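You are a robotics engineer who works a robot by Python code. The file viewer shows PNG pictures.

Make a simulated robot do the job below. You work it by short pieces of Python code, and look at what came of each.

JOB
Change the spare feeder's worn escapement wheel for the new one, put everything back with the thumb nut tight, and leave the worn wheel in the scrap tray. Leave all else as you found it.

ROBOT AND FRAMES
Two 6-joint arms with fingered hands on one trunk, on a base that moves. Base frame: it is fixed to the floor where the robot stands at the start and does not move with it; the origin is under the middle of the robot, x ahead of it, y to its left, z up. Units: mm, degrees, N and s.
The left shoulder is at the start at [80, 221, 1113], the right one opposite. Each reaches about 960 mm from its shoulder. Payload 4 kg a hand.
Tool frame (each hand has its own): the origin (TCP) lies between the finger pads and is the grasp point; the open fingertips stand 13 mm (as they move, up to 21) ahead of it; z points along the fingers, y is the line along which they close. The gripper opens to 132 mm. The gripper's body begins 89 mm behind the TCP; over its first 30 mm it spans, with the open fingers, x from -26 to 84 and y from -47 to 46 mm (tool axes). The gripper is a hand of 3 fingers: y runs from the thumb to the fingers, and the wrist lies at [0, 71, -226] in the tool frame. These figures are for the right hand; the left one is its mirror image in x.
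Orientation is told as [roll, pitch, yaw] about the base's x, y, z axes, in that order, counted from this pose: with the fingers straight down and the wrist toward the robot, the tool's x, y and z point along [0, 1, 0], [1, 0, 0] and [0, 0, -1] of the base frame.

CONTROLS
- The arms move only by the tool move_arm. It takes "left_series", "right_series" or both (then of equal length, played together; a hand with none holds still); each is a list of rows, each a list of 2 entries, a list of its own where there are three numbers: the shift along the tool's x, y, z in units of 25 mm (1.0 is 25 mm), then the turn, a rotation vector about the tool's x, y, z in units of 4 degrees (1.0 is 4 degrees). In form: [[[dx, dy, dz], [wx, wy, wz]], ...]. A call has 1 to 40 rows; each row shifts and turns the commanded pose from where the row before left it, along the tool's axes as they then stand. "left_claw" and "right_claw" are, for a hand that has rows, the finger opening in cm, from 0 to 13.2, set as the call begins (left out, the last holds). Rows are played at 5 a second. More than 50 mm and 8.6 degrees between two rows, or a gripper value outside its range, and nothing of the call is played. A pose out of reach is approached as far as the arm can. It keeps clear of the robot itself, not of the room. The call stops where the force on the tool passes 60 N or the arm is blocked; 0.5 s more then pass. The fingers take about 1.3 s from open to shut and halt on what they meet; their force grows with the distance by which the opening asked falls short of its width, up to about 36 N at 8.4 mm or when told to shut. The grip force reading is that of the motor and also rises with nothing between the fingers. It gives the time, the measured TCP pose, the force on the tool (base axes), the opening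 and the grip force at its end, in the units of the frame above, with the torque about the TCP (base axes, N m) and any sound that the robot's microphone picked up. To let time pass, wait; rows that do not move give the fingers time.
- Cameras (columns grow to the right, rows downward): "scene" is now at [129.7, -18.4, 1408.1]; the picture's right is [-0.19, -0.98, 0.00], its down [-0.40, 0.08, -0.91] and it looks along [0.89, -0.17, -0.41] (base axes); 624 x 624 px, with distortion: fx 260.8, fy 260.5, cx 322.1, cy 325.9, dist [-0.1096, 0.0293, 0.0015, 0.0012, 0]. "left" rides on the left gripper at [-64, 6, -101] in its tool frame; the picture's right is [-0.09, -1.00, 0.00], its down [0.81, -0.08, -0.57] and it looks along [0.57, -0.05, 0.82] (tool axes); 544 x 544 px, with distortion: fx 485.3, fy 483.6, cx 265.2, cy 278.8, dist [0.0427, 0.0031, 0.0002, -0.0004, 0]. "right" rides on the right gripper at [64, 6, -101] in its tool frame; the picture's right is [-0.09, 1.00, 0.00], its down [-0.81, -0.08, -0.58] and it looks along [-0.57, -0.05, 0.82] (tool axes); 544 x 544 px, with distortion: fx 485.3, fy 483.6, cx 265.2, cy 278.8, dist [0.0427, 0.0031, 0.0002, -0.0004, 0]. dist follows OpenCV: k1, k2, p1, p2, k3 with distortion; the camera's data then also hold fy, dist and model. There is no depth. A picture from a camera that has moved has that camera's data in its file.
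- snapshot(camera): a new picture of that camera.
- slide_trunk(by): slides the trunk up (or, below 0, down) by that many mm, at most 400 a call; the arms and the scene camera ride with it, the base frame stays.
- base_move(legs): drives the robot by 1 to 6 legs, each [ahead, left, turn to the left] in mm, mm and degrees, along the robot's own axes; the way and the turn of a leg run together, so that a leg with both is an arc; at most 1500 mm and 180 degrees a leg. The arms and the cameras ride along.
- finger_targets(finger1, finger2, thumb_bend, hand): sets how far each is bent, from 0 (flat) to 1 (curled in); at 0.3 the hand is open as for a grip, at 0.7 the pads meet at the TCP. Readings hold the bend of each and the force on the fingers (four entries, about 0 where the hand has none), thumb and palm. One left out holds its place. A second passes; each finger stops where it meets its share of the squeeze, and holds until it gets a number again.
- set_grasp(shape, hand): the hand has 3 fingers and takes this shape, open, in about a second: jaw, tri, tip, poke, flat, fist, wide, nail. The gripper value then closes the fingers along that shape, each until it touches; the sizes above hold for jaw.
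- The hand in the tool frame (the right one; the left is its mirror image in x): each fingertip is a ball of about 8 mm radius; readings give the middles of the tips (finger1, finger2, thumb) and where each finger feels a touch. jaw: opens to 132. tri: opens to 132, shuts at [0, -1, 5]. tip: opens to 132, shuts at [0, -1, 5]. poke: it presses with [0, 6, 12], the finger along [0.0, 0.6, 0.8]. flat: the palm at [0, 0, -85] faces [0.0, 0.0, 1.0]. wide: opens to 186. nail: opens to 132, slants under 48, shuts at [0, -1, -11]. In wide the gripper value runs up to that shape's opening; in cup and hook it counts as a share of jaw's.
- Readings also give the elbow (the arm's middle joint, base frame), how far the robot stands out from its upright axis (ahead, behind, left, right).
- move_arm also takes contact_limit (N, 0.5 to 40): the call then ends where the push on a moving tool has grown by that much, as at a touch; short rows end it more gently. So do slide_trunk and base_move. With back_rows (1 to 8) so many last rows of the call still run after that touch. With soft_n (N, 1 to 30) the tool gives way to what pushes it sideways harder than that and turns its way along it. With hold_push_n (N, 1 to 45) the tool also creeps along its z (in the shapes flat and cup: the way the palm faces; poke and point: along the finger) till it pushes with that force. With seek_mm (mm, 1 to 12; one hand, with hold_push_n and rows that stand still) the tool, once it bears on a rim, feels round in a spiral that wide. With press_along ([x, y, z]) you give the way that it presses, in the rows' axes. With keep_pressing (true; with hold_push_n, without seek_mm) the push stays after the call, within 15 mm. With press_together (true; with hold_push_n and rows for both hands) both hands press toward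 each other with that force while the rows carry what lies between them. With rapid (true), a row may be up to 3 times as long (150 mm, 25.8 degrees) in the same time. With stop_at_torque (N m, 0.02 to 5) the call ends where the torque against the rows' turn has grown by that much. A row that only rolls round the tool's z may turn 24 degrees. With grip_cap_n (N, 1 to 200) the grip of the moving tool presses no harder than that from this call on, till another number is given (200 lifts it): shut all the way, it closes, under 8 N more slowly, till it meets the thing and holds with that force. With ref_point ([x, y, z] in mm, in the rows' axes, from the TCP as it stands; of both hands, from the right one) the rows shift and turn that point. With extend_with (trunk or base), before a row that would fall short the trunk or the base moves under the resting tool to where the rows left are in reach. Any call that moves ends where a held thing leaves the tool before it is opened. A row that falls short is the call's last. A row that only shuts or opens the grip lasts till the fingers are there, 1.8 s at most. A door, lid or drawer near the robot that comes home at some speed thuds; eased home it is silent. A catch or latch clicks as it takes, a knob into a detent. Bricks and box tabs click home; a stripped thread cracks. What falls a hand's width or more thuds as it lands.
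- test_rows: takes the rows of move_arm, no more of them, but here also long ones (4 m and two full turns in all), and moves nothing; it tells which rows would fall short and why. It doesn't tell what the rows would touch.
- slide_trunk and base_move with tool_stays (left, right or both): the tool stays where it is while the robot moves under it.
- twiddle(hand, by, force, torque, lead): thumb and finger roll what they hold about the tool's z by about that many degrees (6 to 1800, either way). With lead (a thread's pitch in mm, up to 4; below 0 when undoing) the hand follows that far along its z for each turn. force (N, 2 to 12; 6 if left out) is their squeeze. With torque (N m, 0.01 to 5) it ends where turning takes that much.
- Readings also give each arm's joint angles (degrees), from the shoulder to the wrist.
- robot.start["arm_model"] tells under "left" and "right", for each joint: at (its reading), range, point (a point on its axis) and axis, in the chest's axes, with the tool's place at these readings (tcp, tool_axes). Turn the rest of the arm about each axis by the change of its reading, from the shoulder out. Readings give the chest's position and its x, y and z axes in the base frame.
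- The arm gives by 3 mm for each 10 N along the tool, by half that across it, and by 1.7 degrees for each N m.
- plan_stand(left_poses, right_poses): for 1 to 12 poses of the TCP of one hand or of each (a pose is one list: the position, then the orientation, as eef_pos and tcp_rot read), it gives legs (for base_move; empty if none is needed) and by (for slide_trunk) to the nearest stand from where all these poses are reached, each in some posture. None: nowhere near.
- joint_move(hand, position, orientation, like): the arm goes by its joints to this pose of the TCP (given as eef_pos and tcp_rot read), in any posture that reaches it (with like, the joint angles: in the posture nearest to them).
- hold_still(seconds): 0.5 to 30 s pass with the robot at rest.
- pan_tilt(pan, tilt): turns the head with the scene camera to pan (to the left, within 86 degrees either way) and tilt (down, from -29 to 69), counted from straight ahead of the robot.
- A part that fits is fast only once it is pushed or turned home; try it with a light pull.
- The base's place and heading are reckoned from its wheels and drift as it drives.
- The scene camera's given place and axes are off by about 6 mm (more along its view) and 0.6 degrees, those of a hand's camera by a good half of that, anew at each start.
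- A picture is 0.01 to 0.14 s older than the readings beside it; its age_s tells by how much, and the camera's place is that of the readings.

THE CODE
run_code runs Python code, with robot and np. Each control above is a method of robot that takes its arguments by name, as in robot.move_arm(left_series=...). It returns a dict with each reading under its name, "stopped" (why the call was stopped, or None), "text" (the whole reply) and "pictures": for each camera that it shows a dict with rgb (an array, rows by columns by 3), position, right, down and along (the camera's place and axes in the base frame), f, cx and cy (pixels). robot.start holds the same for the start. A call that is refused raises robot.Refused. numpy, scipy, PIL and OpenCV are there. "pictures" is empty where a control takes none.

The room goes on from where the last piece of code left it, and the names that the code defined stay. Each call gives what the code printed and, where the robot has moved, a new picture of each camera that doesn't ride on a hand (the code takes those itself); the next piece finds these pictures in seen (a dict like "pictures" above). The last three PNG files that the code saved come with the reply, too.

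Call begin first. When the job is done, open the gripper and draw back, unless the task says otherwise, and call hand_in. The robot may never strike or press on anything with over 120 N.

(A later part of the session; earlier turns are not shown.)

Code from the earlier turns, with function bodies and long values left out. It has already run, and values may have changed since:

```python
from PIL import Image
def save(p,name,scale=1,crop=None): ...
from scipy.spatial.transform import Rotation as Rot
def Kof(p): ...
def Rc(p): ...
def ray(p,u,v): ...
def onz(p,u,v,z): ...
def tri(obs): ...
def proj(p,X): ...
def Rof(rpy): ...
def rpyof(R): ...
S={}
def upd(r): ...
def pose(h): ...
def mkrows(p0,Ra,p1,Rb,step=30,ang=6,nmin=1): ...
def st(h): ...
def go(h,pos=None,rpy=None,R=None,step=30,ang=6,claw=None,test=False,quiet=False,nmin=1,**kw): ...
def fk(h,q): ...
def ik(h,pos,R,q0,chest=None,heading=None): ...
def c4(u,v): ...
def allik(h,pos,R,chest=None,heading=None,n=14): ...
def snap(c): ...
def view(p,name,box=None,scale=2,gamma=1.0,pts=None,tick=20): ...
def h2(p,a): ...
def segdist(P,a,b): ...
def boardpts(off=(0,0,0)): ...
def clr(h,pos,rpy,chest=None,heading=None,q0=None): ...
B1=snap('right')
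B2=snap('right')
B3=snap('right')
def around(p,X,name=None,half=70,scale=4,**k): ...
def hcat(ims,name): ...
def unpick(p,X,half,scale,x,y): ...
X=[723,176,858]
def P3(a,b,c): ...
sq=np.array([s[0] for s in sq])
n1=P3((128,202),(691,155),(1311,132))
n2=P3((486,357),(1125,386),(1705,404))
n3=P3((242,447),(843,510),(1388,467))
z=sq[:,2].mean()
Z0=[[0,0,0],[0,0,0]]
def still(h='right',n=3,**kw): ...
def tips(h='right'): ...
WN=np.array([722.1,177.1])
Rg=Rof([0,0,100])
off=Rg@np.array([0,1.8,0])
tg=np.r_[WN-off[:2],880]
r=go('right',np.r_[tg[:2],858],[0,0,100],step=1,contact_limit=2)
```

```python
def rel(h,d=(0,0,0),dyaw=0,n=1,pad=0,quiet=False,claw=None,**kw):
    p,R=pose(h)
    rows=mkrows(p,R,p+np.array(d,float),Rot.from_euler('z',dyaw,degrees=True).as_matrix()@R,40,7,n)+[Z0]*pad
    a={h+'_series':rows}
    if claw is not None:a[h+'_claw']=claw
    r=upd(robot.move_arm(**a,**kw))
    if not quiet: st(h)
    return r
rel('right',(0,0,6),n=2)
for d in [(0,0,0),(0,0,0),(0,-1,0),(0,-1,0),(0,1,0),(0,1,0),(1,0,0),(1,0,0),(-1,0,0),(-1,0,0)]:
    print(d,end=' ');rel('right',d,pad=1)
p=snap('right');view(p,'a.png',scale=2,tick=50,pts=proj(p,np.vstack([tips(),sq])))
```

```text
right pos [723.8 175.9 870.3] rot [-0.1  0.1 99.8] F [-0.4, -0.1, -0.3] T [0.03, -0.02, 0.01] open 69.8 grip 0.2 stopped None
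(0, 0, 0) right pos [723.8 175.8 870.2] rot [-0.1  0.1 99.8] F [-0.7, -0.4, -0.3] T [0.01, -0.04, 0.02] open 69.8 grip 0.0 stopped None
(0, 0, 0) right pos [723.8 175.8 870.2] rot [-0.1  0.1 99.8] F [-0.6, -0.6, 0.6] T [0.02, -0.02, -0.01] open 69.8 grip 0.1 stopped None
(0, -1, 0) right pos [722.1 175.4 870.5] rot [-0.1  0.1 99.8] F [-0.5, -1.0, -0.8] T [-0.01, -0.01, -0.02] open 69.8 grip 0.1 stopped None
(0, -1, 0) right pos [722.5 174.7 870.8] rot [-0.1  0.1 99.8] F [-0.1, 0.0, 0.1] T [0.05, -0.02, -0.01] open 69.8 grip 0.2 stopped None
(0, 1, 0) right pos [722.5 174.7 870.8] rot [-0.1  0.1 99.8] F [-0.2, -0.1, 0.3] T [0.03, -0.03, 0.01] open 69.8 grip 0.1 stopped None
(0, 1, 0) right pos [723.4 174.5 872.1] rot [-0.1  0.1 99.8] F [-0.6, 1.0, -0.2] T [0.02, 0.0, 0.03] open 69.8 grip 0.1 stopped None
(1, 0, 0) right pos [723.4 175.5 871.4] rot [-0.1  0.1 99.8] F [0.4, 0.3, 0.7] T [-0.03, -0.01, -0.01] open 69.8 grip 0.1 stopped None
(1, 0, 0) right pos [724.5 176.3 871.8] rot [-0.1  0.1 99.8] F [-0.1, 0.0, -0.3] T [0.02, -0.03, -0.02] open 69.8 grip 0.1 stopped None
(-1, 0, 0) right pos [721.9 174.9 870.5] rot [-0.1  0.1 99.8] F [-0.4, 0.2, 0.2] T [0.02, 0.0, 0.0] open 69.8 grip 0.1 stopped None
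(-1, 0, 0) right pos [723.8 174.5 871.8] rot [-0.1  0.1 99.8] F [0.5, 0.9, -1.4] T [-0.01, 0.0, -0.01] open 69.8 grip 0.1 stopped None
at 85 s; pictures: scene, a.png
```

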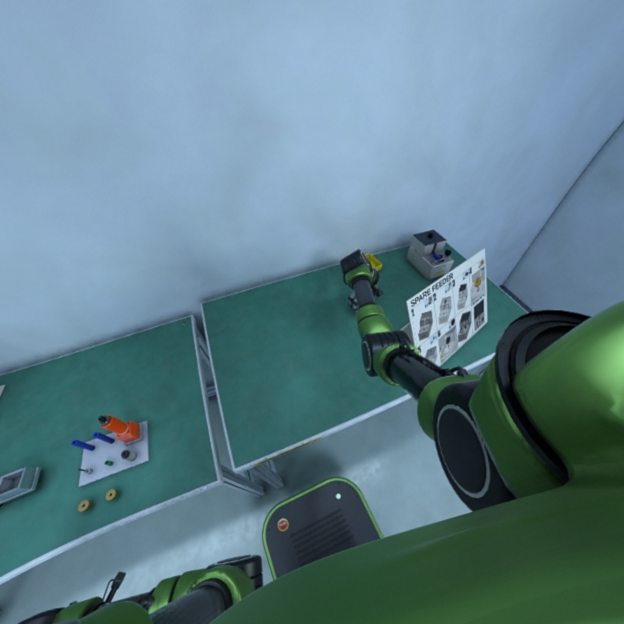

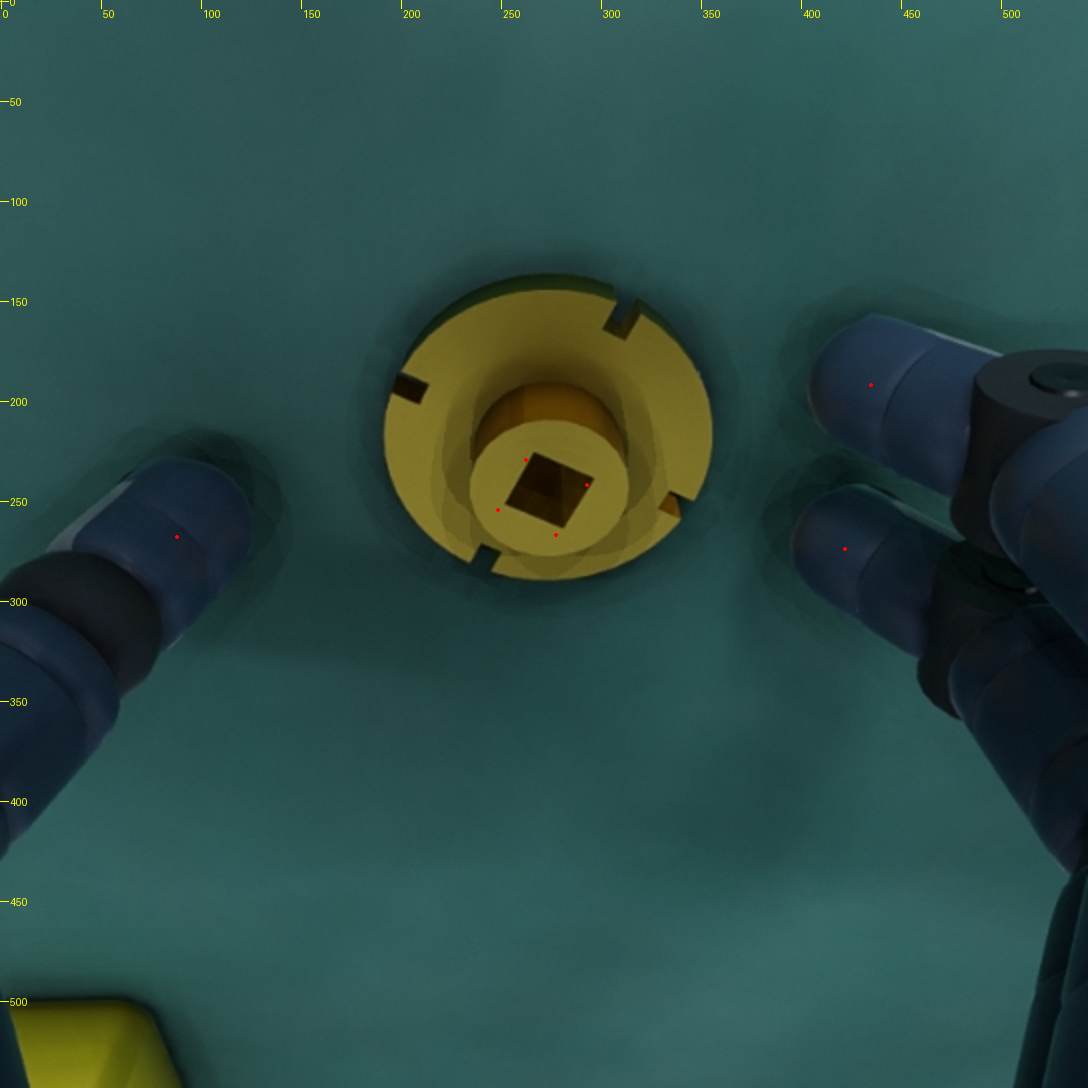

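```python
rel('right',(0,0,3),n=1)
still(n=6,right_claw=2.6); print(S['right_opening'],S['right_fingertips'])
r=rel('right',(0,0,-10),n=20,contact_limit=2.5); print(tips(),S['right_finger forces'])
p=snap('right');view(p,'a.png',(120,100,440,360),scale=3)
```

```text
right pos [721.6 175.5 873.6] rot [-0.1  0.1 99.8] F [0.1, 0.4, -0.3] T [0.04, -0.03, 0.01] open 69.8 grip 0.1 stopped None
25.4 [[12.4, 20.5, 5.6], [-12.2, 22.0, 5.5], [-0.3, -21.7, 4.1]]
right pos [722.7 175.2 869.5] rot [-0.1  0.1 99.8] F [-0.5, -0.8, 1.8] T [0.02, 0.01, 0.02] open 25.2 grip 0.0 stopped stopped in row 12 (right hand): the force on the tool changed by as much as was asked; the commanded pose now lies on the row's line, as far along as the tool got
[[707.   193.28 863.84]
 [730.99 198.95 863.98]
 [726.7  153.86 865.44]] [0.9, 0.1, 0.1, 0.1, 0.1, 0.1]
at 90 s; pictures: scene, a.png
```

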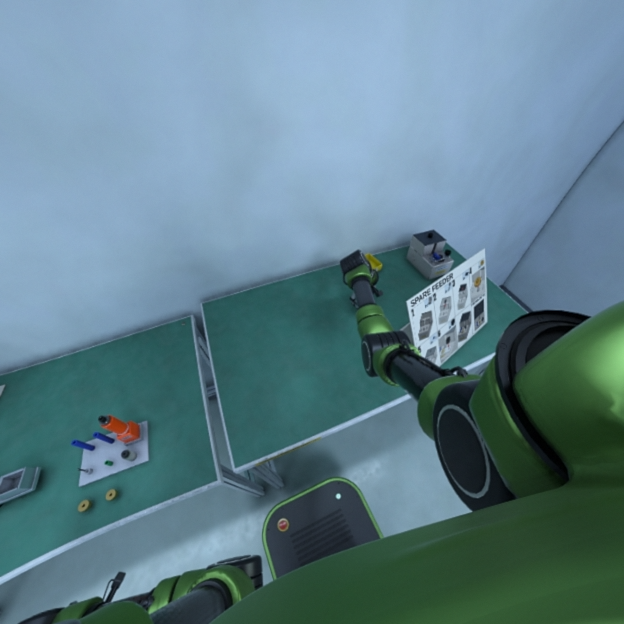

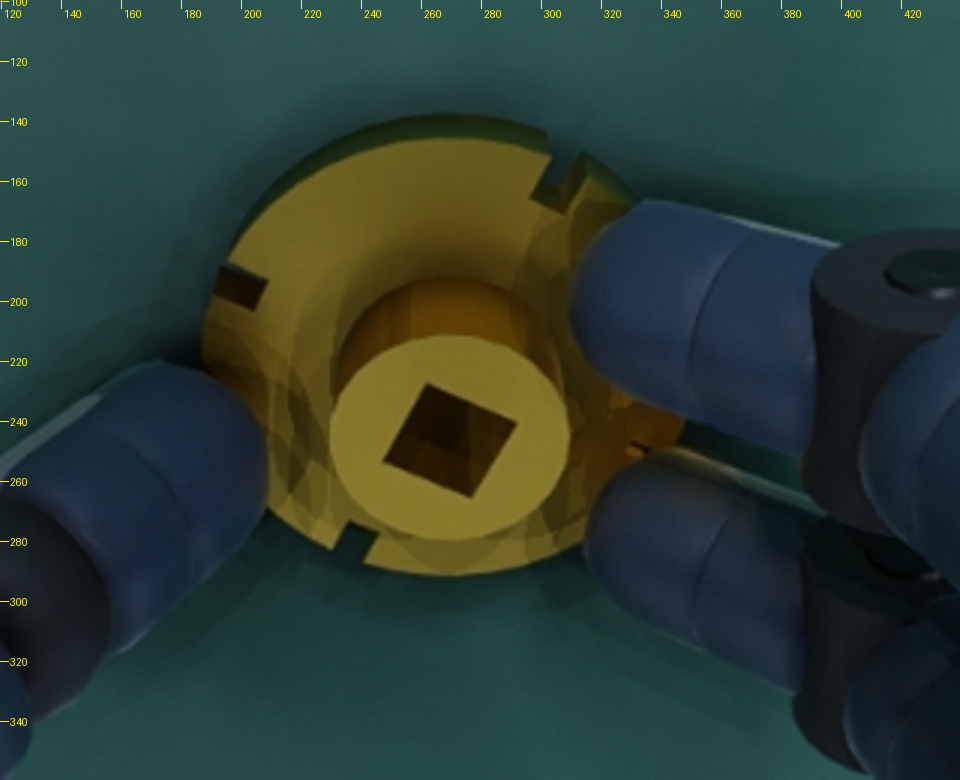

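```python
rel('right',(0,0,.6),quiet=True)
r=still(n=8,right_claw=0,grip_cap_n=10); st('right'); print(S['right_fingertips'],S['right_finger forces'])
G1=snap('right')
rel('right',(0,0,30),n=6); print(S['right_fingertips'],S['right_finger forces'])
G2=snap('right')
hcat([view(p,None,(150,110,400,340),scale=3) for p in (G1,G2)],'a.png')
```

```text
right pos [722.5 175.8 871.4] rot [-0.1  0.1 99.8] F [-0.3, -0.7, 0.4] T [0.06, 0.02, 0.0] open 11.8 grip 10.0 stopped None
[[12.6, 13.1, 4.6], [-12.0, 13.1, 5.4], [0.4, -13.1, 3.5]] [5.3, 3.8, 0.1, 0.1, 8.6, 0.1]
right pos [723.3 174.1 900.5] rot [-0.1  0.1 99.8] F [0.1, -0.2, -0.2] T [-0.01, -0.05, -0.01] open 11.8 grip 10.1 stopped None
[[12.6, 13.1, 4.6], [-12.0, 13.1, 5.4], [0.4, -13.1, 3.5]] [5.5, 4.2, 0.0, 0.1, 9.7, 0.1]
at 95 s; pictures: scene, a.png
```

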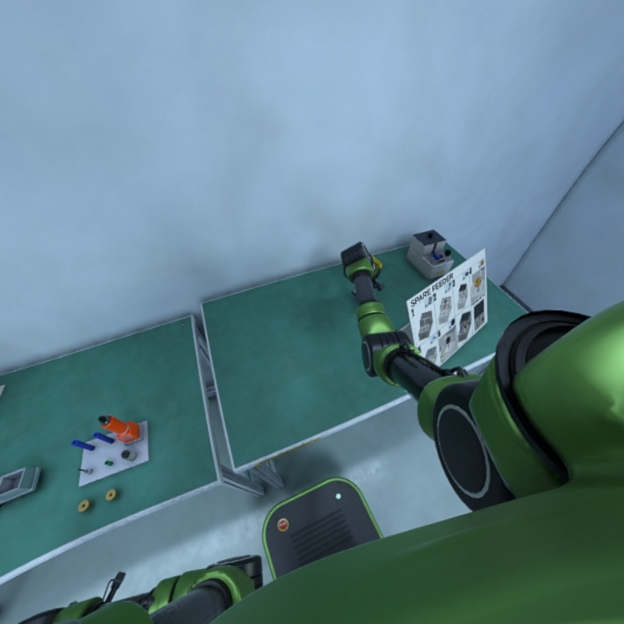

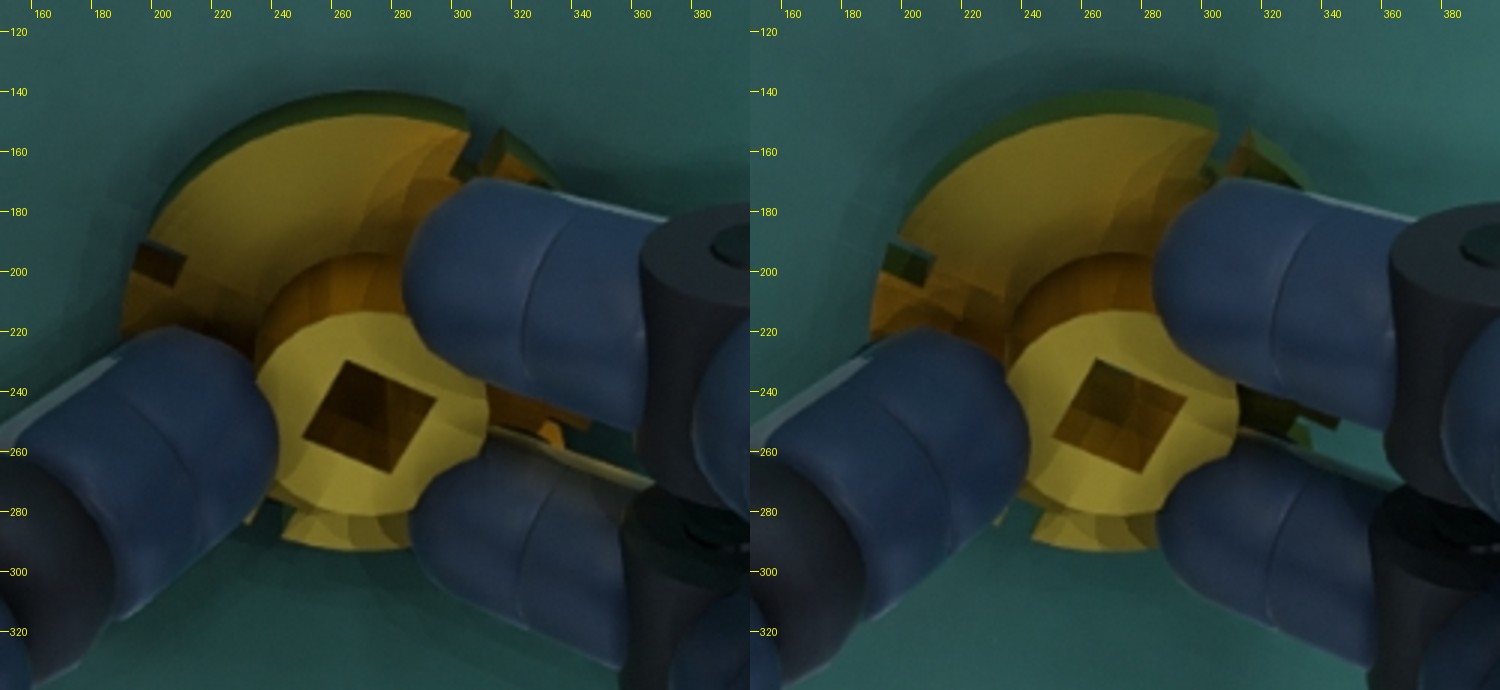

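```python
go('right',[700,260,1000],[0,0,103],step=15)
go('right',[680,320,1055],[0,0,105],step=15)
upd(robot.slide_trunk(by=190)); st('right')
q0=[20,40,0,50,142,75,70]
for (bx,by,hd) in [(70,-300,0),(70,-400,0),(60,-400,20),(40,-450,35)]:
  for cz in (1450,1380):
    print(bx,by,hd,cz)
    for pos in ([761,-215,945],[761,-240,1020],[740,-400,870],[660,-380,870]):
        clr('right',pos,[0,0,88],chest=[bx,by,cz],heading=hd,q0=q0)
```

```text
right pos [ 700.1  263.4 1002. ] rot [ -0.1  -0.1 103.3] F [-1.1, -0.1, -1.3] T [-0.01, 0.06, -0.02] open 11.8 grip 9.8 stopped None
right pos [ 679.   318.  1052.8] rot [  0.   -0.3 104.8] F [0.1, -0.2, -0.8] T [-0.02, 0.01, -0.01] open 11.8 grip 9.6 stopped None
right pos [ 678.   318.6 1242.1] rot [  0.3  -0.3 104.9] F [-0.1, 0.3, -0.2] T [0.04, -0.03, -0.01] open 11.5 grip 10.2 stopped None
70 -300 0 1450
[ 761. -215.  945.] [0, 0, 88] q [-31.36  62.58   0.    12.1  147.52  93.39 127.01] err 42.7 upper 266 fore 116 hand 148 cam 135
[ 761. -240. 1020.] [0, 0, 88] q [-29.71  67.93   0.    12.1  146.27 100.11 121.68] err 14.0 upper 286 fore 175 hand 170 cam 113
[ 740. -400.  870.] [0, 0, 88] q [-17.87  50.63   0.    20.25 142.8   87.57 117.09] err 0.0 upper 279 fore 159 hand 196 cam 225
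[ 660. -380.  870.] [0, 0, 88] q [-22.36  29.1    0.    59.39 142.87 104.29 109.99] err 0.0 upper 306 fore 118 hand 125 cam 164
70 -300 0 1380
[ 761. -215.  945.] [0, 0, 88] q [-31.42  67.78   0.    12.1  147.    99.72 123.6 ] err 24.7 upper 233 fore 105 hand 163 cam 135
[ 761. -240. 1020.] [0, 0, 88] q [-29.72  73.34   0.    12.1  145.39 106.01 118.06] err 1.2 upper 254 fore 163 hand 177 cam 113
[ 740. -400.  870.] [0, 0, 88] q [-17.86  42.84   0.    47.28 141.72 102.83 105.3 ] err 0.0 upper 261 fore 158 hand 196 cam 225
[ 660. -380.  870.] [0, 0, 88] q [-22.35  28.7    0.    71.72 140.31 113.65 102.15] err 0.0 upper 279 fore 119 hand 125 cam 164
70 -400 0 1450
[ 761. -215.  945.] [0, 0, 88] q [-37.58  63.71   0.    12.1  150.24  92.89 132.91] err 85.0 upper 317 fore 116 hand 117 cam 135
[ 761. -240. 1020.] [0, 0, 88] q [-36.19  68.86   0.    12.1  149.01  99.74 128.19] err 55.4 upper 332 fore 176 hand 151 cam 113
[ 740. -400.  870.] [0, 0, 88] q [-26.03  55.64   0.    12.11 145.54  86.84 126.01] err 25.0 upper 332 fore 174 hand 184 cam 225
[ 660. -380.  870.] [0, 0, 88] q [-31.2   40.09   0.    40.44 146.58 102.89 122.11] err 0.0 upper 337 fore 122 hand 125 cam 164
70 -400 0 1380
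[ 761. -215.  945.] [0, 0, 88] q [-37.66  68.72   0.    12.11 149.74  98.99 129.95] err 67.9 upper 286 fore 107 hand 127 cam 135
[ 761. -240. 1020.] [0, 0, 88] q [-36.24  74.05   0.    12.1  148.16 105.49 125.02] err 43.3 upper 303 fore 167 hand 156 cam 113
[ 740. -400.  870.] [0, 0, 88] q [-26.12  60.84   0.    12.1  145.43  93.78 122.26] err 0.5 upper 304 fore 172 hand 196 cam 225
[ 660. -380.  870.] [0, 0, 88] q [-31.19  37.39   0.    57.06 143.89 114.34 113.74] err 0.0 upper 318 fore 123 hand 125 cam 164
60 -400 20 1450
[ 761. -215.  945.] [0, 0, 88] q [-18.15  62.26   0.    12.1  150.24  97.78 132.36] err 31.0 upper 262 fore 124 hand 160 cam 135
[ 761. -240. 1020.] [0, 0, 88] q [-16.58  67.59   0.    12.1  148.68 105.   127.18] err 0.3 upper 282 fore 182 hand 177 cam 113
[ 740. -400.  870.] [0, 0, 88] q [ -5.25  36.82   0.    46.26 144.31 101.66 115.66] err 0.0 upper 296 fore 171 hand 196 cam 225
[ 660. -380.  870.] [0, 0, 88] q [-10.92  23.77   0.    67.85 144.46 111.89 115.28] err 0.0 upper 322 fore 123 hand 125 cam 164
60 -400 20 1380
[ 761. -215.  945.] [0, 0, 88] q [-18.19  67.5    0.    12.11 149.51 104.34 129.1 ] err 12.9 upper 228 fore 114 hand 175 cam 135
[ 761. -240. 1020.] [0, 0, 88] q [-16.53  68.08   0.    22.39 146.36 115.   120.49] err 10.7 upper 233 fore 156 hand 182 cam 113
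[ 740. -400.  870.] [0, 0, 88] q [ -5.25  34.99   0.    61.19 141.9  112.15 107.45] err 0.0 upper 279 fore 172 hand 196 cam 225
[ 660. -380.  870.] [0, 0, 88] q [ -9.99  23.4    0.    77.22 141.93 115.   107.86] err 30.2 upper 301 fore 135 hand 137 cam 164
40 -450 35 1450
[ 761. -215.  945.] [0, 0, 88] q [ -4.64  61.95   0.    12.1  150.81  99.33 133.45] err 21.0 upper 255 fore 128 hand 168 cam 135
[ 761. -240. 1020.] [0, 0, 88] q [ -3.04  57.09   0.    33.4  147.1  115.   122.35] err 0.6 upper 246 fore 159 hand 177 cam 113
[ 740. -400.  870.] [0, 0, 88] q [  8.34  32.62   0.    53.52 144.24 104.96 115.  ] err 0.0 upper 298 fore 173 hand 196 cam 225
[ 660. -380.  870.] [0, 0, 88] q [  2.33  20.95   0.    72.13 144.59 114.1  115.91] err 0.0 upper 324 fore 124 hand 125 cam 164
40 -450 35 1380
[ 761. -215.  945.] [0, 0, 88] q [ -4.67  67.23   0.    12.1  150.02 105.99 130.18] err 2.6 upper 220 fore 117 hand 183 cam 135
[ 761. -240. 1020.] [0, 0, 88] q [ -2.98  69.9    0.    18.02 147.23 115.   122.8 ] err 23.0 upper 232 fore 163 hand 187 cam 113
[ 740. -400.  870.] [0, 0, 88] q [  8.34  31.66   0.    66.84 141.54 114.84 107.08] err 0.0 upper 280 fore 175 hand 196 cam 225
[ 660. -380.  870.] [0, 0, 88] q [  3.63  20.11   0.    81.27 142.19 115.   108.49] err 40.4 upper 306 fore 139 hand 141 cam 164
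at 102 s; pictures: scene
```

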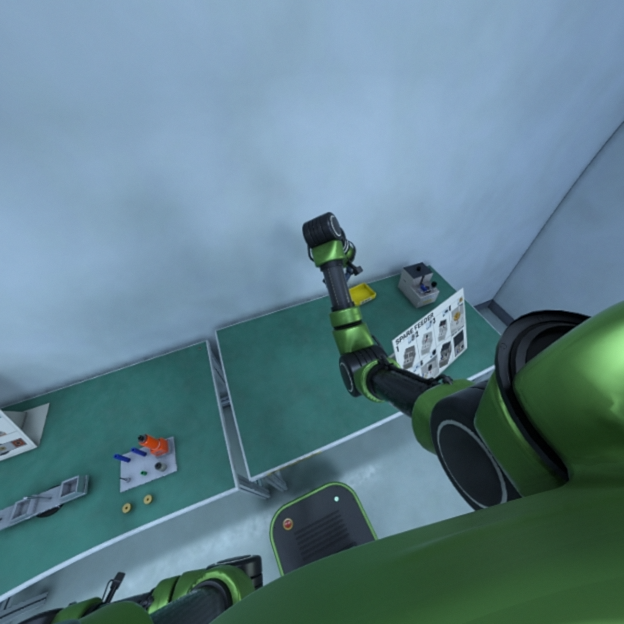

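```python
for q0 in ([0,35,0,55,-140,86,-86],[0,35,0,55,40,-86,94]):
 for (bx,by,hd) in [(80,-180,0)]:
  for cz in (1450,1400):
    print(bx,by,hd,cz)
    for pos,y in (([761,-215,945],-92),([761,-240,1020],-92),([760,-278,955],-125),([760,-278,955],-60),([760,-400,870],-92),([640,-350,870],-92),([570,-380,870],-92)):
        clr('right',pos,[0,0,y],chest=[bx,by,cz],heading=hd,q0=q0)
print()
for cz in (1450,1400):
  for y in (100,120):
    clr('right',[760,-400,870],[0,0,y],chest=[80,-180,cz],heading=0)
```

```text
80 -180 0 1450
[ 761. -215.  945.] [0, 0, -92] q [ -10.87   39.54    0.     54.07 -140.98   84.68  -77.67] err 0.0 upper 220 fore 117 hand 182 cam 251
[ 761. -240. 1020.] [0, 0, -92] q [  -8.55   39.66    0.     66.4  -140.56   95.78  -71.58] err 0.0 upper 225 fore 154 hand 183 cam 242
[ 760. -278.  955.] [0, 0, -125] q [  -6.62   30.48    0.     71.31 -150.16   74.97  -49.22] err 0.0 upper 246 fore 144 hand 180 cam 256
[ 760. -278.  955.] [0, 0, -60] q [  -5.53   46.73    0.     42.58 -142.71  105.01 -109.54] err 0.0 upper 227 fore 166 hand 221 cam 245
[ 760. -400.  870.] [0, 0, -92] q [   6.63   40.72    0.     39.27 -140.03   85.4   -99.86] err 0.0 upper 275 fore 236 hand 305 cam 340
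[ 640. -350.  870.] [0, 0, -92] q [   2.34   15.35    0.     80.25 -139.86   94.62  -86.56] err 0.0 upper 302 fore 198 hand 195 cam 221
[ 570. -380.  870.] [0, 0, -92] q [   6.91    4.73    0.     94.06 -139.47   99.99  -87.95] err 0.0 upper 343 fore 227 hand 175 cam 197
80 -180 0 1400
[ 761. -215.  945.] [0, 0, -92] q [ -10.87   39.82    0.     61.92 -141.18   91.    -72.57] err 0.0 upper 198 fore 108 hand 182 cam 251
[ 761. -240. 1020.] [0, 0, -92] q [  -8.55   41.75    0.     71.15 -139.91  101.04  -67.16] err 0.0 upper 202 fore 141 hand 183 cam 242
[ 760. -278.  955.] [0, 0, -125] q [  -6.62   31.87    0.     77.42 -150.93   81.51  -45.45] err 0.0 upper 222 fore 139 hand 180 cam 256
[ 760. -278.  955.] [0, 0, -60] q [  -5.54   46.17    0.     51.98 -140.88  111.96 -103.79] err 0.0 upper 208 fore 153 hand 221 cam 245
[ 760. -400.  870.] [0, 0, -92] q [   6.62   38.12    0.     52.42 -140.1    93.49  -93.1 ] err 0.0 upper 257 fore 230 hand 305 cam 340
[ 640. -350.  870.] [0, 0, -92] q [   2.34   15.84    0.     87.91 -139.15  100.82  -81.21] err 0.0 upper 279 fore 196 hand 195 cam 221
[ 570. -380.  870.] [0, 0, -92] q [   6.91    5.62    0.    101.37 -138.21  106.16  -82.41] err 0.0 upper 317 fore 226 hand 175 cam 197
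80 -180 0 1450
[ 761. -215.  945.] [0, 0, -92] q [-10.86  39.53   0.    54.1   39.01 -84.7  102.34] err 0.0 upper 220 fore 117 hand 182 cam 251
[ 761. -240. 1020.] [0, 0, -92] q [ -8.55  39.65   0.    66.42  39.43 -95.79 108.42] err 0.0 upper 225 fore 154 hand 183 cam 242
[ 760. -278.  955.] [0, 0, -125] q [ -6.61  30.46   0.    71.33  29.83 -74.99 130.78] err 0.0 upper 246 fore 144 hand 179 cam 256
[ 760. -278.  955.] [0, 0, -60] q [  -5.53   46.71    0.     42.62   37.28 -105.04   70.47] err 0.0 upper 227 fore 166 hand 221 cam 245
[ 760. -400.  870.] [0, 0, -92] q [  6.63  40.69   0.    39.32  39.96 -85.42  80.15] err 0.0 upper 275 fore 236 hand 305 cam 340
[ 640. -350.  870.] [0, 0, -92] q [  2.36  15.34   0.    80.26  40.13 -94.63  93.45] err 0.0 upper 302 fore 198 hand 195 cam 221
[ 570. -380.  870.] [0, 0, -92] q [   6.92    4.72    0.     94.08   40.52 -100.     92.05] err 0.0 upper 343 fore 227 hand 175 cam 197
80 -180 0 1400
[ 761. -215.  945.] [0, 0, -92] q [-10.86  39.8    0.    61.94  38.82 -91.02 107.44] err 0.0 upper 198 fore 108 hand 182 cam 251
[ 761. -240. 1020.] [0, 0, -92] q [  -8.54   41.74    0.     71.17   40.08 -101.06  112.85] err 0.0 upper 202 fore 141 hand 183 cam 242
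[ 760. -278.  955.] [0, 0, -125] q [ -6.61  31.86   0.    77.44  29.07 -81.53 134.55] err 0.0 upper 222 fore 139 hand 179 cam 256
[ 760. -278.  955.] [0, 0, -60] q [  -5.53   46.15    0.     52.01   39.11 -111.98   76.22] err 0.0 upper 208 fore 153 hand 221 cam 245
[ 760. -400.  870.] [0, 0, -92] q [  6.63  38.11   0.    52.44  39.9  -93.51  86.92] err 0.0 upper 257 fore 230 hand 305 cam 340
[ 640. -350.  870.] [0, 0, -92] q [   2.35   15.83    0.     87.92   40.85 -100.83   98.79] err 0.0 upper 279 fore 196 hand 195 cam 221
[ 570. -380.  870.] [0, 0, -92] q [   6.92    5.61    0.    101.38   41.78 -106.18   97.59] err 0.0 upper 317 fore 226 hand 175 cam 197

[ 760. -400.  870.] [0, 0, 100] q [ -6.83  37.89   0.    44.36 139.62  82.16  92.49] err 0.0 upper 232 fore 134 hand 201 cam 247
[ 760. -400.  870.] [0, 0, 120] q [ -6.27  32.03   0.    54.52 141.88  72.41  73.5 ] err 0.0 upper 244 fore 138 hand 188 cam 267
[ 760. -400.  870.] [0, 0, 100] q [ -6.83  35.97   0.    56.16 140.08  89.73  86.1 ] err 0.0 upper 214 fore 133 hand 201 cam 247
[ 760. -400.  870.] [0, 0, 120] q [ -6.27  31.1    0.    64.43 143.25  79.55  67.87] err 0.0 upper 224 fore 137 hand 188 cam 267
at 102 s; pictures: none, as the robot has not moved
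```

```python
p,R=pose('left'); go('left',p+[-70,10,0],[10,-26,65],step=20)
def drive(x,y,hd):
    x0,y0,h0=S['robot x, y, heading']; c,s=np.cos(np.radians(h0)),np.sin(np.radians(h0))
    d=np.array([x-x0,y-y0]); r=upd(robot.base_move(legs=[[float(c*d[0]+s*d[1]),float(-s*d[0]+c*d[1]),float(hd-h0)]]))
    print('base',S['robot x, y, heading'],r['stopped'])
drive(50,-160,0); st('right')
drive(80,-180,0); st('right'); st('left')
upd(robot.pan_tilt(pan=0,tilt=58))
```

```text
left pos [ 134.9 1208.7  933.6] rot [  9.8 -25.7  65.2] F [0.0, -0.2, 0.6] T [0.03, 0.0, -0.04] open 132.1 grip 0.1 stopped None
base [46.8, -180.1, -0.1] None
right pos [ 677.7 -518.  1241.4] rot [  0.2  -0.3 105.6] F [0.2, -1.2, -1.0] T [0.01, 0.0, -0.01] open 11.5 grip 9.8 stopped None
base [85.7, -182.4, 0.3] None
right pos [ 710.6 -513.4 1244. ] rot [  0.4  -0.3 105.7] F [0.1, -0.5, -1.2] T [-0.03, -0.03, 0.03] open 11.5 grip 9.4 stopped None
left pos [153.  367.9 932.2] rot [ 10.  -25.8  65.8] F [-0.5, 0.7, 0.0] T [-0.05, 0.0, 0.01] open 132.1 grip 0.1 stopped None
at 111 s; pictures: scene
```

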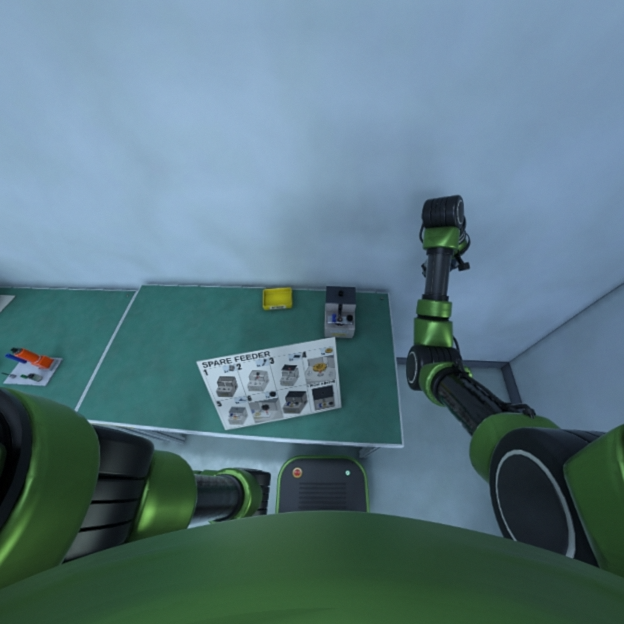

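```python
H3=seen['scene']
print('board TR',onz(H3,335.5,337.5,1121),'table FR',onz(H3,404,447,851),'BR',onz(H3,389,291,851),'feeder lidBR',onz(H3,355,287,984))
go('right',[720,-450,1130],[0,0,105],step=20)
upd(robot.slide_trunk(by=-125)); st('right'); print(S['chest position'])
go('right',[720,-400,1000],[0,0,110],step=20)
C1=snap('right'); view(C1,'a.png',scale=2,tick=50)
```

```text
board TR [ 576.81 -222.1  1121.  ] table FR [ 294.01 -464.67  851.  ] BR [ 984.3  -500.63  851.  ] feeder lidBR [ 894.29 -317.06  984.  ]
right pos [ 720.6 -448.3 1129.6] rot [  0.   -0.1 105.2] F [0.3, 0.8, -1.0] T [-0.01, 0.02, -0.04] open 11.5 grip 9.9 stopped None
right pos [ 720.  -448.3 1006.5] rot [ -0.1  -0.1 105.2] F [0.4, -0.7, -0.7] T [0.0, 0.01, -0.01] open 11.3 grip 10.2 stopped None
[83.6, -181.7, 1445.4]
right pos [ 719.7 -399.9  999.2] rot [  0.2  -0.1 109.9] F [0.0, 0.8, -1.2] T [-0.01, -0.03, 0.01] open 11.2 grip 10.1 stopped None
at 116 s; pictures: scene, a.png
```

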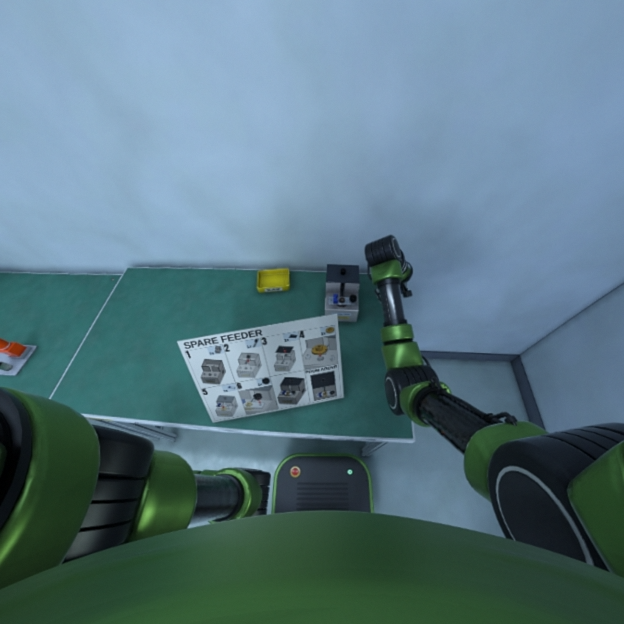

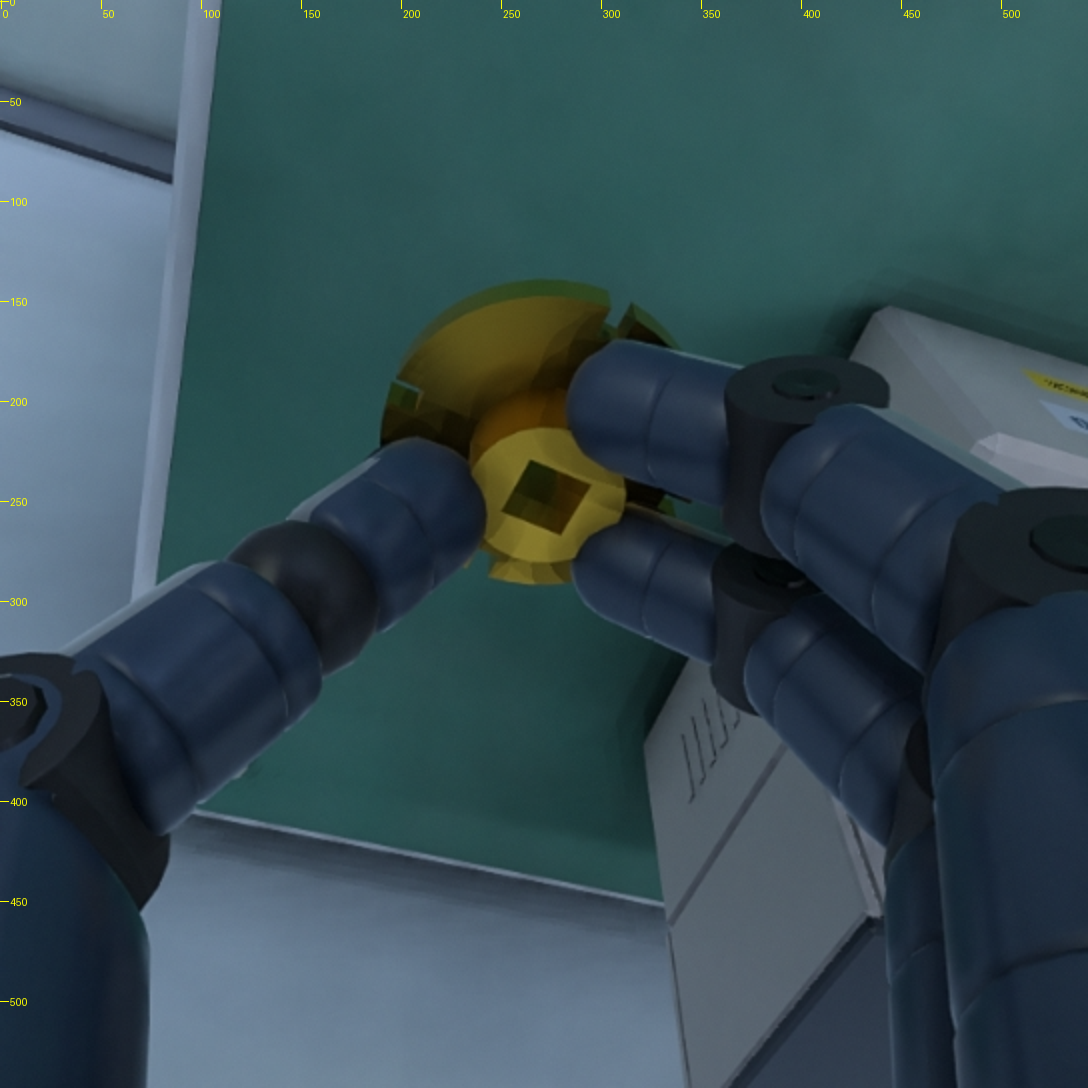

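```python
print('feeder baseFR',onz(C1,444,153,851),'edge',onz(C1,110,0,851),onz(C1,79,280,851))
go('right',[740,-405,885],[0,0,120],step=15)
r=rel('right',(0,0,-22),n=30,contact_limit=2.5)
still(n=6,right_claw=3.0); st('right')
rel('right',(0,0,40),n=4)
C2=snap('right'); view(C2,'a.png',scale=2,tick=50)
```

```text
feeder baseFR [ 721.91 -301.9   851.  ] edge [ 695.77 -476.44  851.  ] [ 853.93 -484.39  851.  ]
right pos [ 740.9 -405.7  884.5] rot [  0.    0.3 119.7] F [-0.6, 0.7, -0.3] T [-0.01, 0.0, -0.02] open 11.8 grip 9.9 stopped None
right pos [ 739.6 -405.6  871. ] rot [ -0.2   0.4 119.7] F [-0.1, -0.6, -0.4] T [-0.01, 0.0, 0.0] open 11.9 grip 9.4 stopped stopped in row 24 (right hand): the force on the tool changed by as much as was asked; the commanded pose now lies on the row's line, as far along as the tool got
right pos [ 739.5 -405.6  871.3] rot [ -0.2   0.4 119.7] F [0.3, 0.1, 0.0] T [-0.01, 0.02, -0.03] open 30.4 grip 0.0 stopped None
right pos [ 740.9 -405.8  911.7] rot [ -0.3   0.4 119.7] F [0.6, 0.7, 0.2] T [0.0, -0.01, 0.01] open 30.4 grip 0.0 stopped None
at 127 s; pictures: scene, a.png
```

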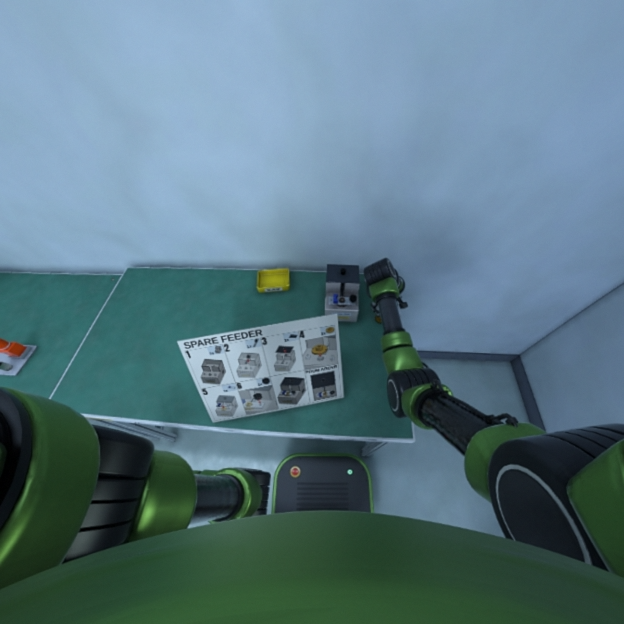

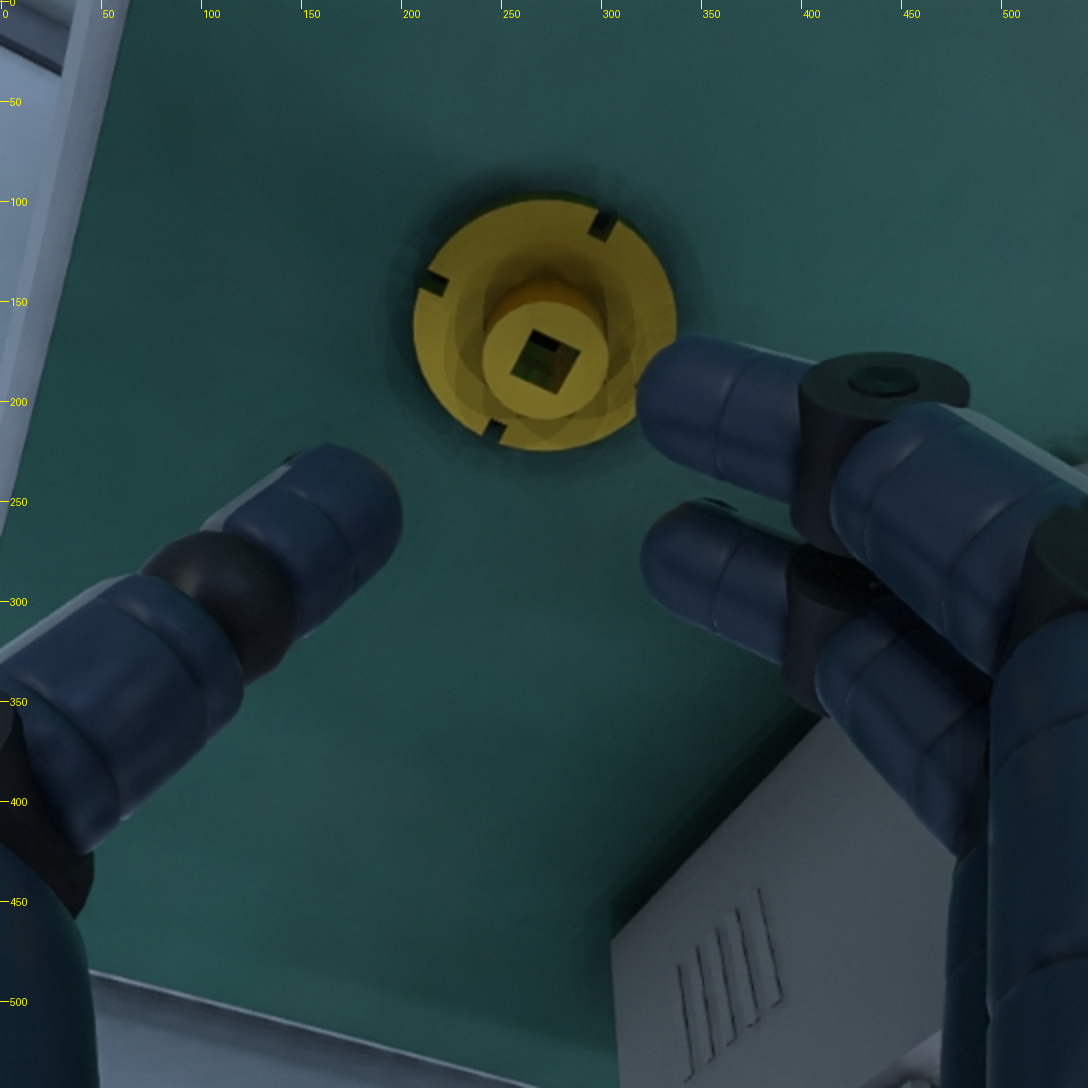

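```python
CR=np.array([[-0.09,1.0,0.0],[-0.81,-0.08,-0.58],[-0.57,-0.05,0.82]]).T
pp,RR=pose('right'); CR=RR.T@Rc(C2); Cp=RR.T@(C2['position']-pp); print(CR,Cp)
def lookat(cam,tgt,roll):
    cam=np.array(cam,float);a=np.array(tgt,float)-cam;a/=np.linalg.norm(a)
    r=np.cross(a,[0,0,1.]);r/=np.linalg.norm(r);d=np.cross(a,r)
    M=np.stack([r,d,a],1)@Rot.from_euler('z',roll,degrees=True).as_matrix()
    R=M@CR.T; return cam-R@Cp,rpyof(R)
BP=boardpts((-6,-7,0))
for cam in ([570,-385,985],[590,-400,1000]):
  for roll in (180,150,210,120):
    p,rp=lookat(cam,[735,-250,925],roll); clr('right',p,np.round(rp))
```

```text
[[-0.09 -0.82 -0.57]
 [ 1.   -0.07 -0.05]
 [ 0.   -0.57  0.82]] [  64.33    6.71 -100.29]
[ 658.22 -313.56  948.21] [-39.   3. 133.] q [ -8.43  -5.41   0.   110.19 159.22  52.48  73.87] err 0.0 upper 375 fore 143 hand 109 cam 159
[ 659.84 -315.14  949.09] [-34.  32. 143.] q [-15.52 -11.41   0.   107.63 123.66  31.89  86.54] err 0.0 upper 410 fore 121 hand 85 cam 159
[ 656.77 -311.64  948.54] [-39. -26. 125.] q [ -9.16  -0.19   0.   108.16 164.    72.77  89.54] err 60.8 upper 347 fore 131 hand 106 cam 161
[ 661.19 -315.97  950.93] [-18.  58. 164.] q [-16.47 -14.27   0.    99.11  52.63  23.43 136.27] err 0.0 upper 427 fore 112 hand 82 cam 160
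[ 667.31 -320.85  955.28] [-35.   3. 140.] q [ -7.13  -2.14   0.   109.4  164.    55.29  62.95] err 10.3 upper 358 fore 145 hand 118 cam 179
[ 669.14 -322.19  956.14] [-30.  31. 152.] q [-10.19  -9.7    0.   108.91 146.86  27.42  59.94] err 0.0 upper 399 fore 138 hand 106 cam 179
[ 665.66 -319.1   955.6 ] [-35. -25. 130.] q [ -8.74   4.32   0.   106.18 164.    77.53  80.67] err 72.0 upper 325 fore 128 hand 112 cam 180
[ 670.66 -322.77  957.94] [-12.  56. 175.] q [-10.42 -13.68   0.   101.67  36.34  10.54 150.15] err 0.0 upper 423 fore 133 hand 104 cam 179
at 127 s; pictures: none, as the robot has not moved
```

```python
go('right',[700,-410,990],[-10,0,120],step=20,claw=7)
go('right',[650,-370,975],[-35,3,130],step=15)
go('right',[658,-318,950],[-39,3,133],step=10)
D1=snap('right'); Image.fromarray(D1['rgb']).rotate(180).resize((1360,1360),Image.BICUBIC).save('a.png')
```

```text
right pos [ 701.  -410.1  989.6] rot [ -9.9  -0.2 120.1] F [-0.7, -0.4, -0.8] T [-0.02, 0.0, 0.01] open 69.8 grip 0.1 stopped None
right pos [ 649.5 -372.8  976.8] rot [-35.    3.1 129.9] F [0.1, 0.1, 0.0] T [-0.05, -0.01, 0.0] open 69.8 grip 0.1 stopped None
right pos [ 656.7 -315.5  947.5] rot [-38.9   2.7 133. ] F [-0.2, -0.7, 0.6] T [0.01, 0.0, -0.02] open 69.8 grip 0.0 stopped None
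at 132 s; pictures: scene, a.png
```

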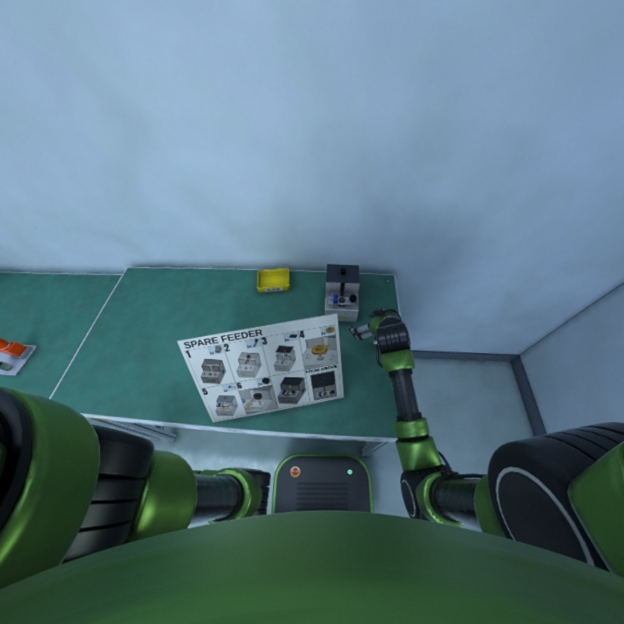

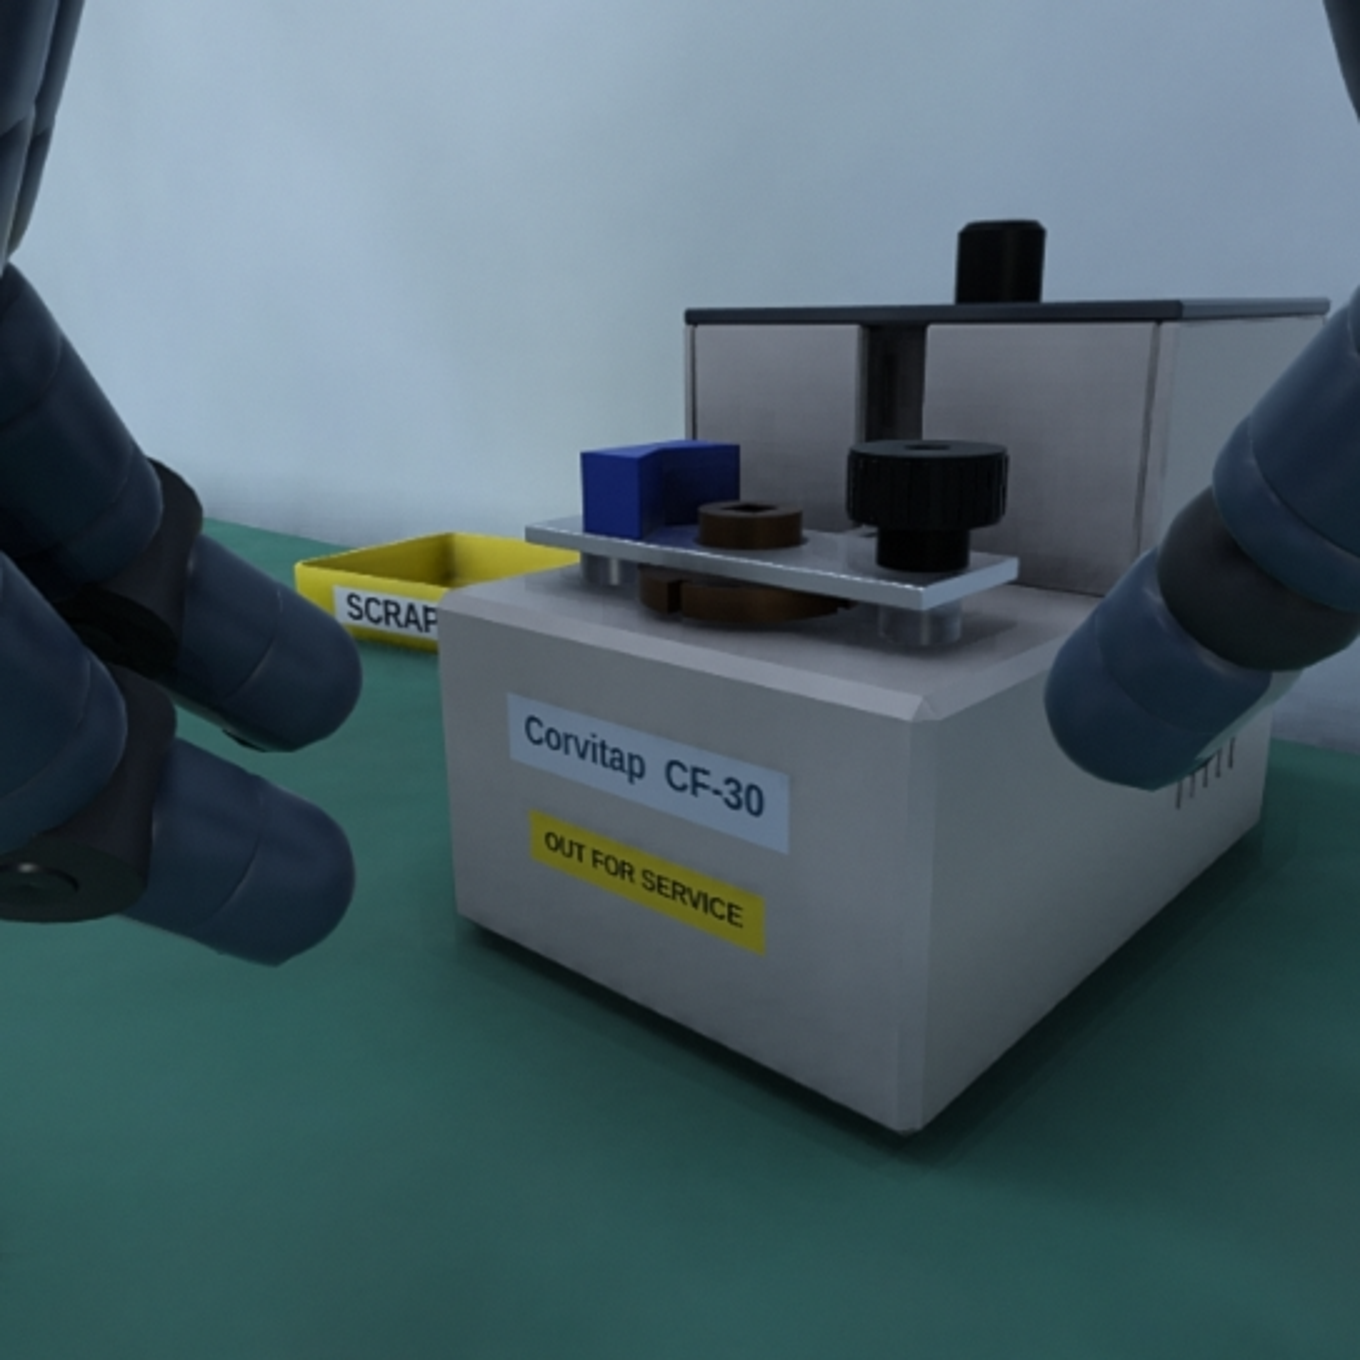

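```python
go('right',[690,-345,1000],[-25,3,135],step=15)
D2=snap('right')
go('right',[735,-300,1030],[-5,0,125],step=15,test=True)
clr('right',[735,-300,1030],[-5,0,125])
go('right',[735,-300,1030],[-5,0,125],step=15)
D3=snap('right')
view(D2,'a.png',scale=2,tick=50);view(D3,'b.png',scale=2,tick=50)
for q0 in ([0,35,0,55,-140,86,-86],[0,35,0,55,40,-86,94]):
    clr('right',[700,-520,1100],[0,0,-92],q0=q0)
clr('right',[690,-520,1100],[0,0,110])
```

```text
right pos [ 690.8 -345.4 1001.2] rot [-24.9   3.  135.3] F [-0.1, -0.3, -0.2] T [0.0, 0.01, 0.0] open 69.8 grip 0.1 stopped None
every row is in reach
right fingertips at the last pose, as now bent (base frame): [[701.0, -271.0, 1023.0], [721.0, -258.0, 1026.0], [761.0, -336.0, 1026.0]]
[ 735. -300. 1030.] [-5, 0, 125] q [-15.96  29.23   0.    87.2  143.94  95.56  62.4 ] err 0.0 upper 223 fore 112 hand 139 cam 148
right pos [ 735.  -299.1 1031. ] rot [ -5.1   0.2 124.9] F [-0.6, 1.0, 0.8] T [-0.01, -0.01, 0.0] open 69.8 grip 0.2 stopped None
[ 700. -520. 1100.] [0, 0, -92] q [  18.49   36.07    0.     82.85 -133.28  115.    -80.32] err 54.0 upper 311 fore 311 hand 322 cam 366
[ 700. -520. 1100.] [0, 0, -92] q [  18.5    36.05    0.     82.87   46.72 -115.     99.68] err 54.1 upper 311 fore 311 hand 322 cam 366
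[ 690. -520. 1100.] [0, 0, 110] q [  5.76  29.65   0.    99.52 143.06 105.57  46.46] err 0.0 upper 268 fore 249 hand 297 cam 328
at 135 s; pictures: scene, a.png, b.png
```

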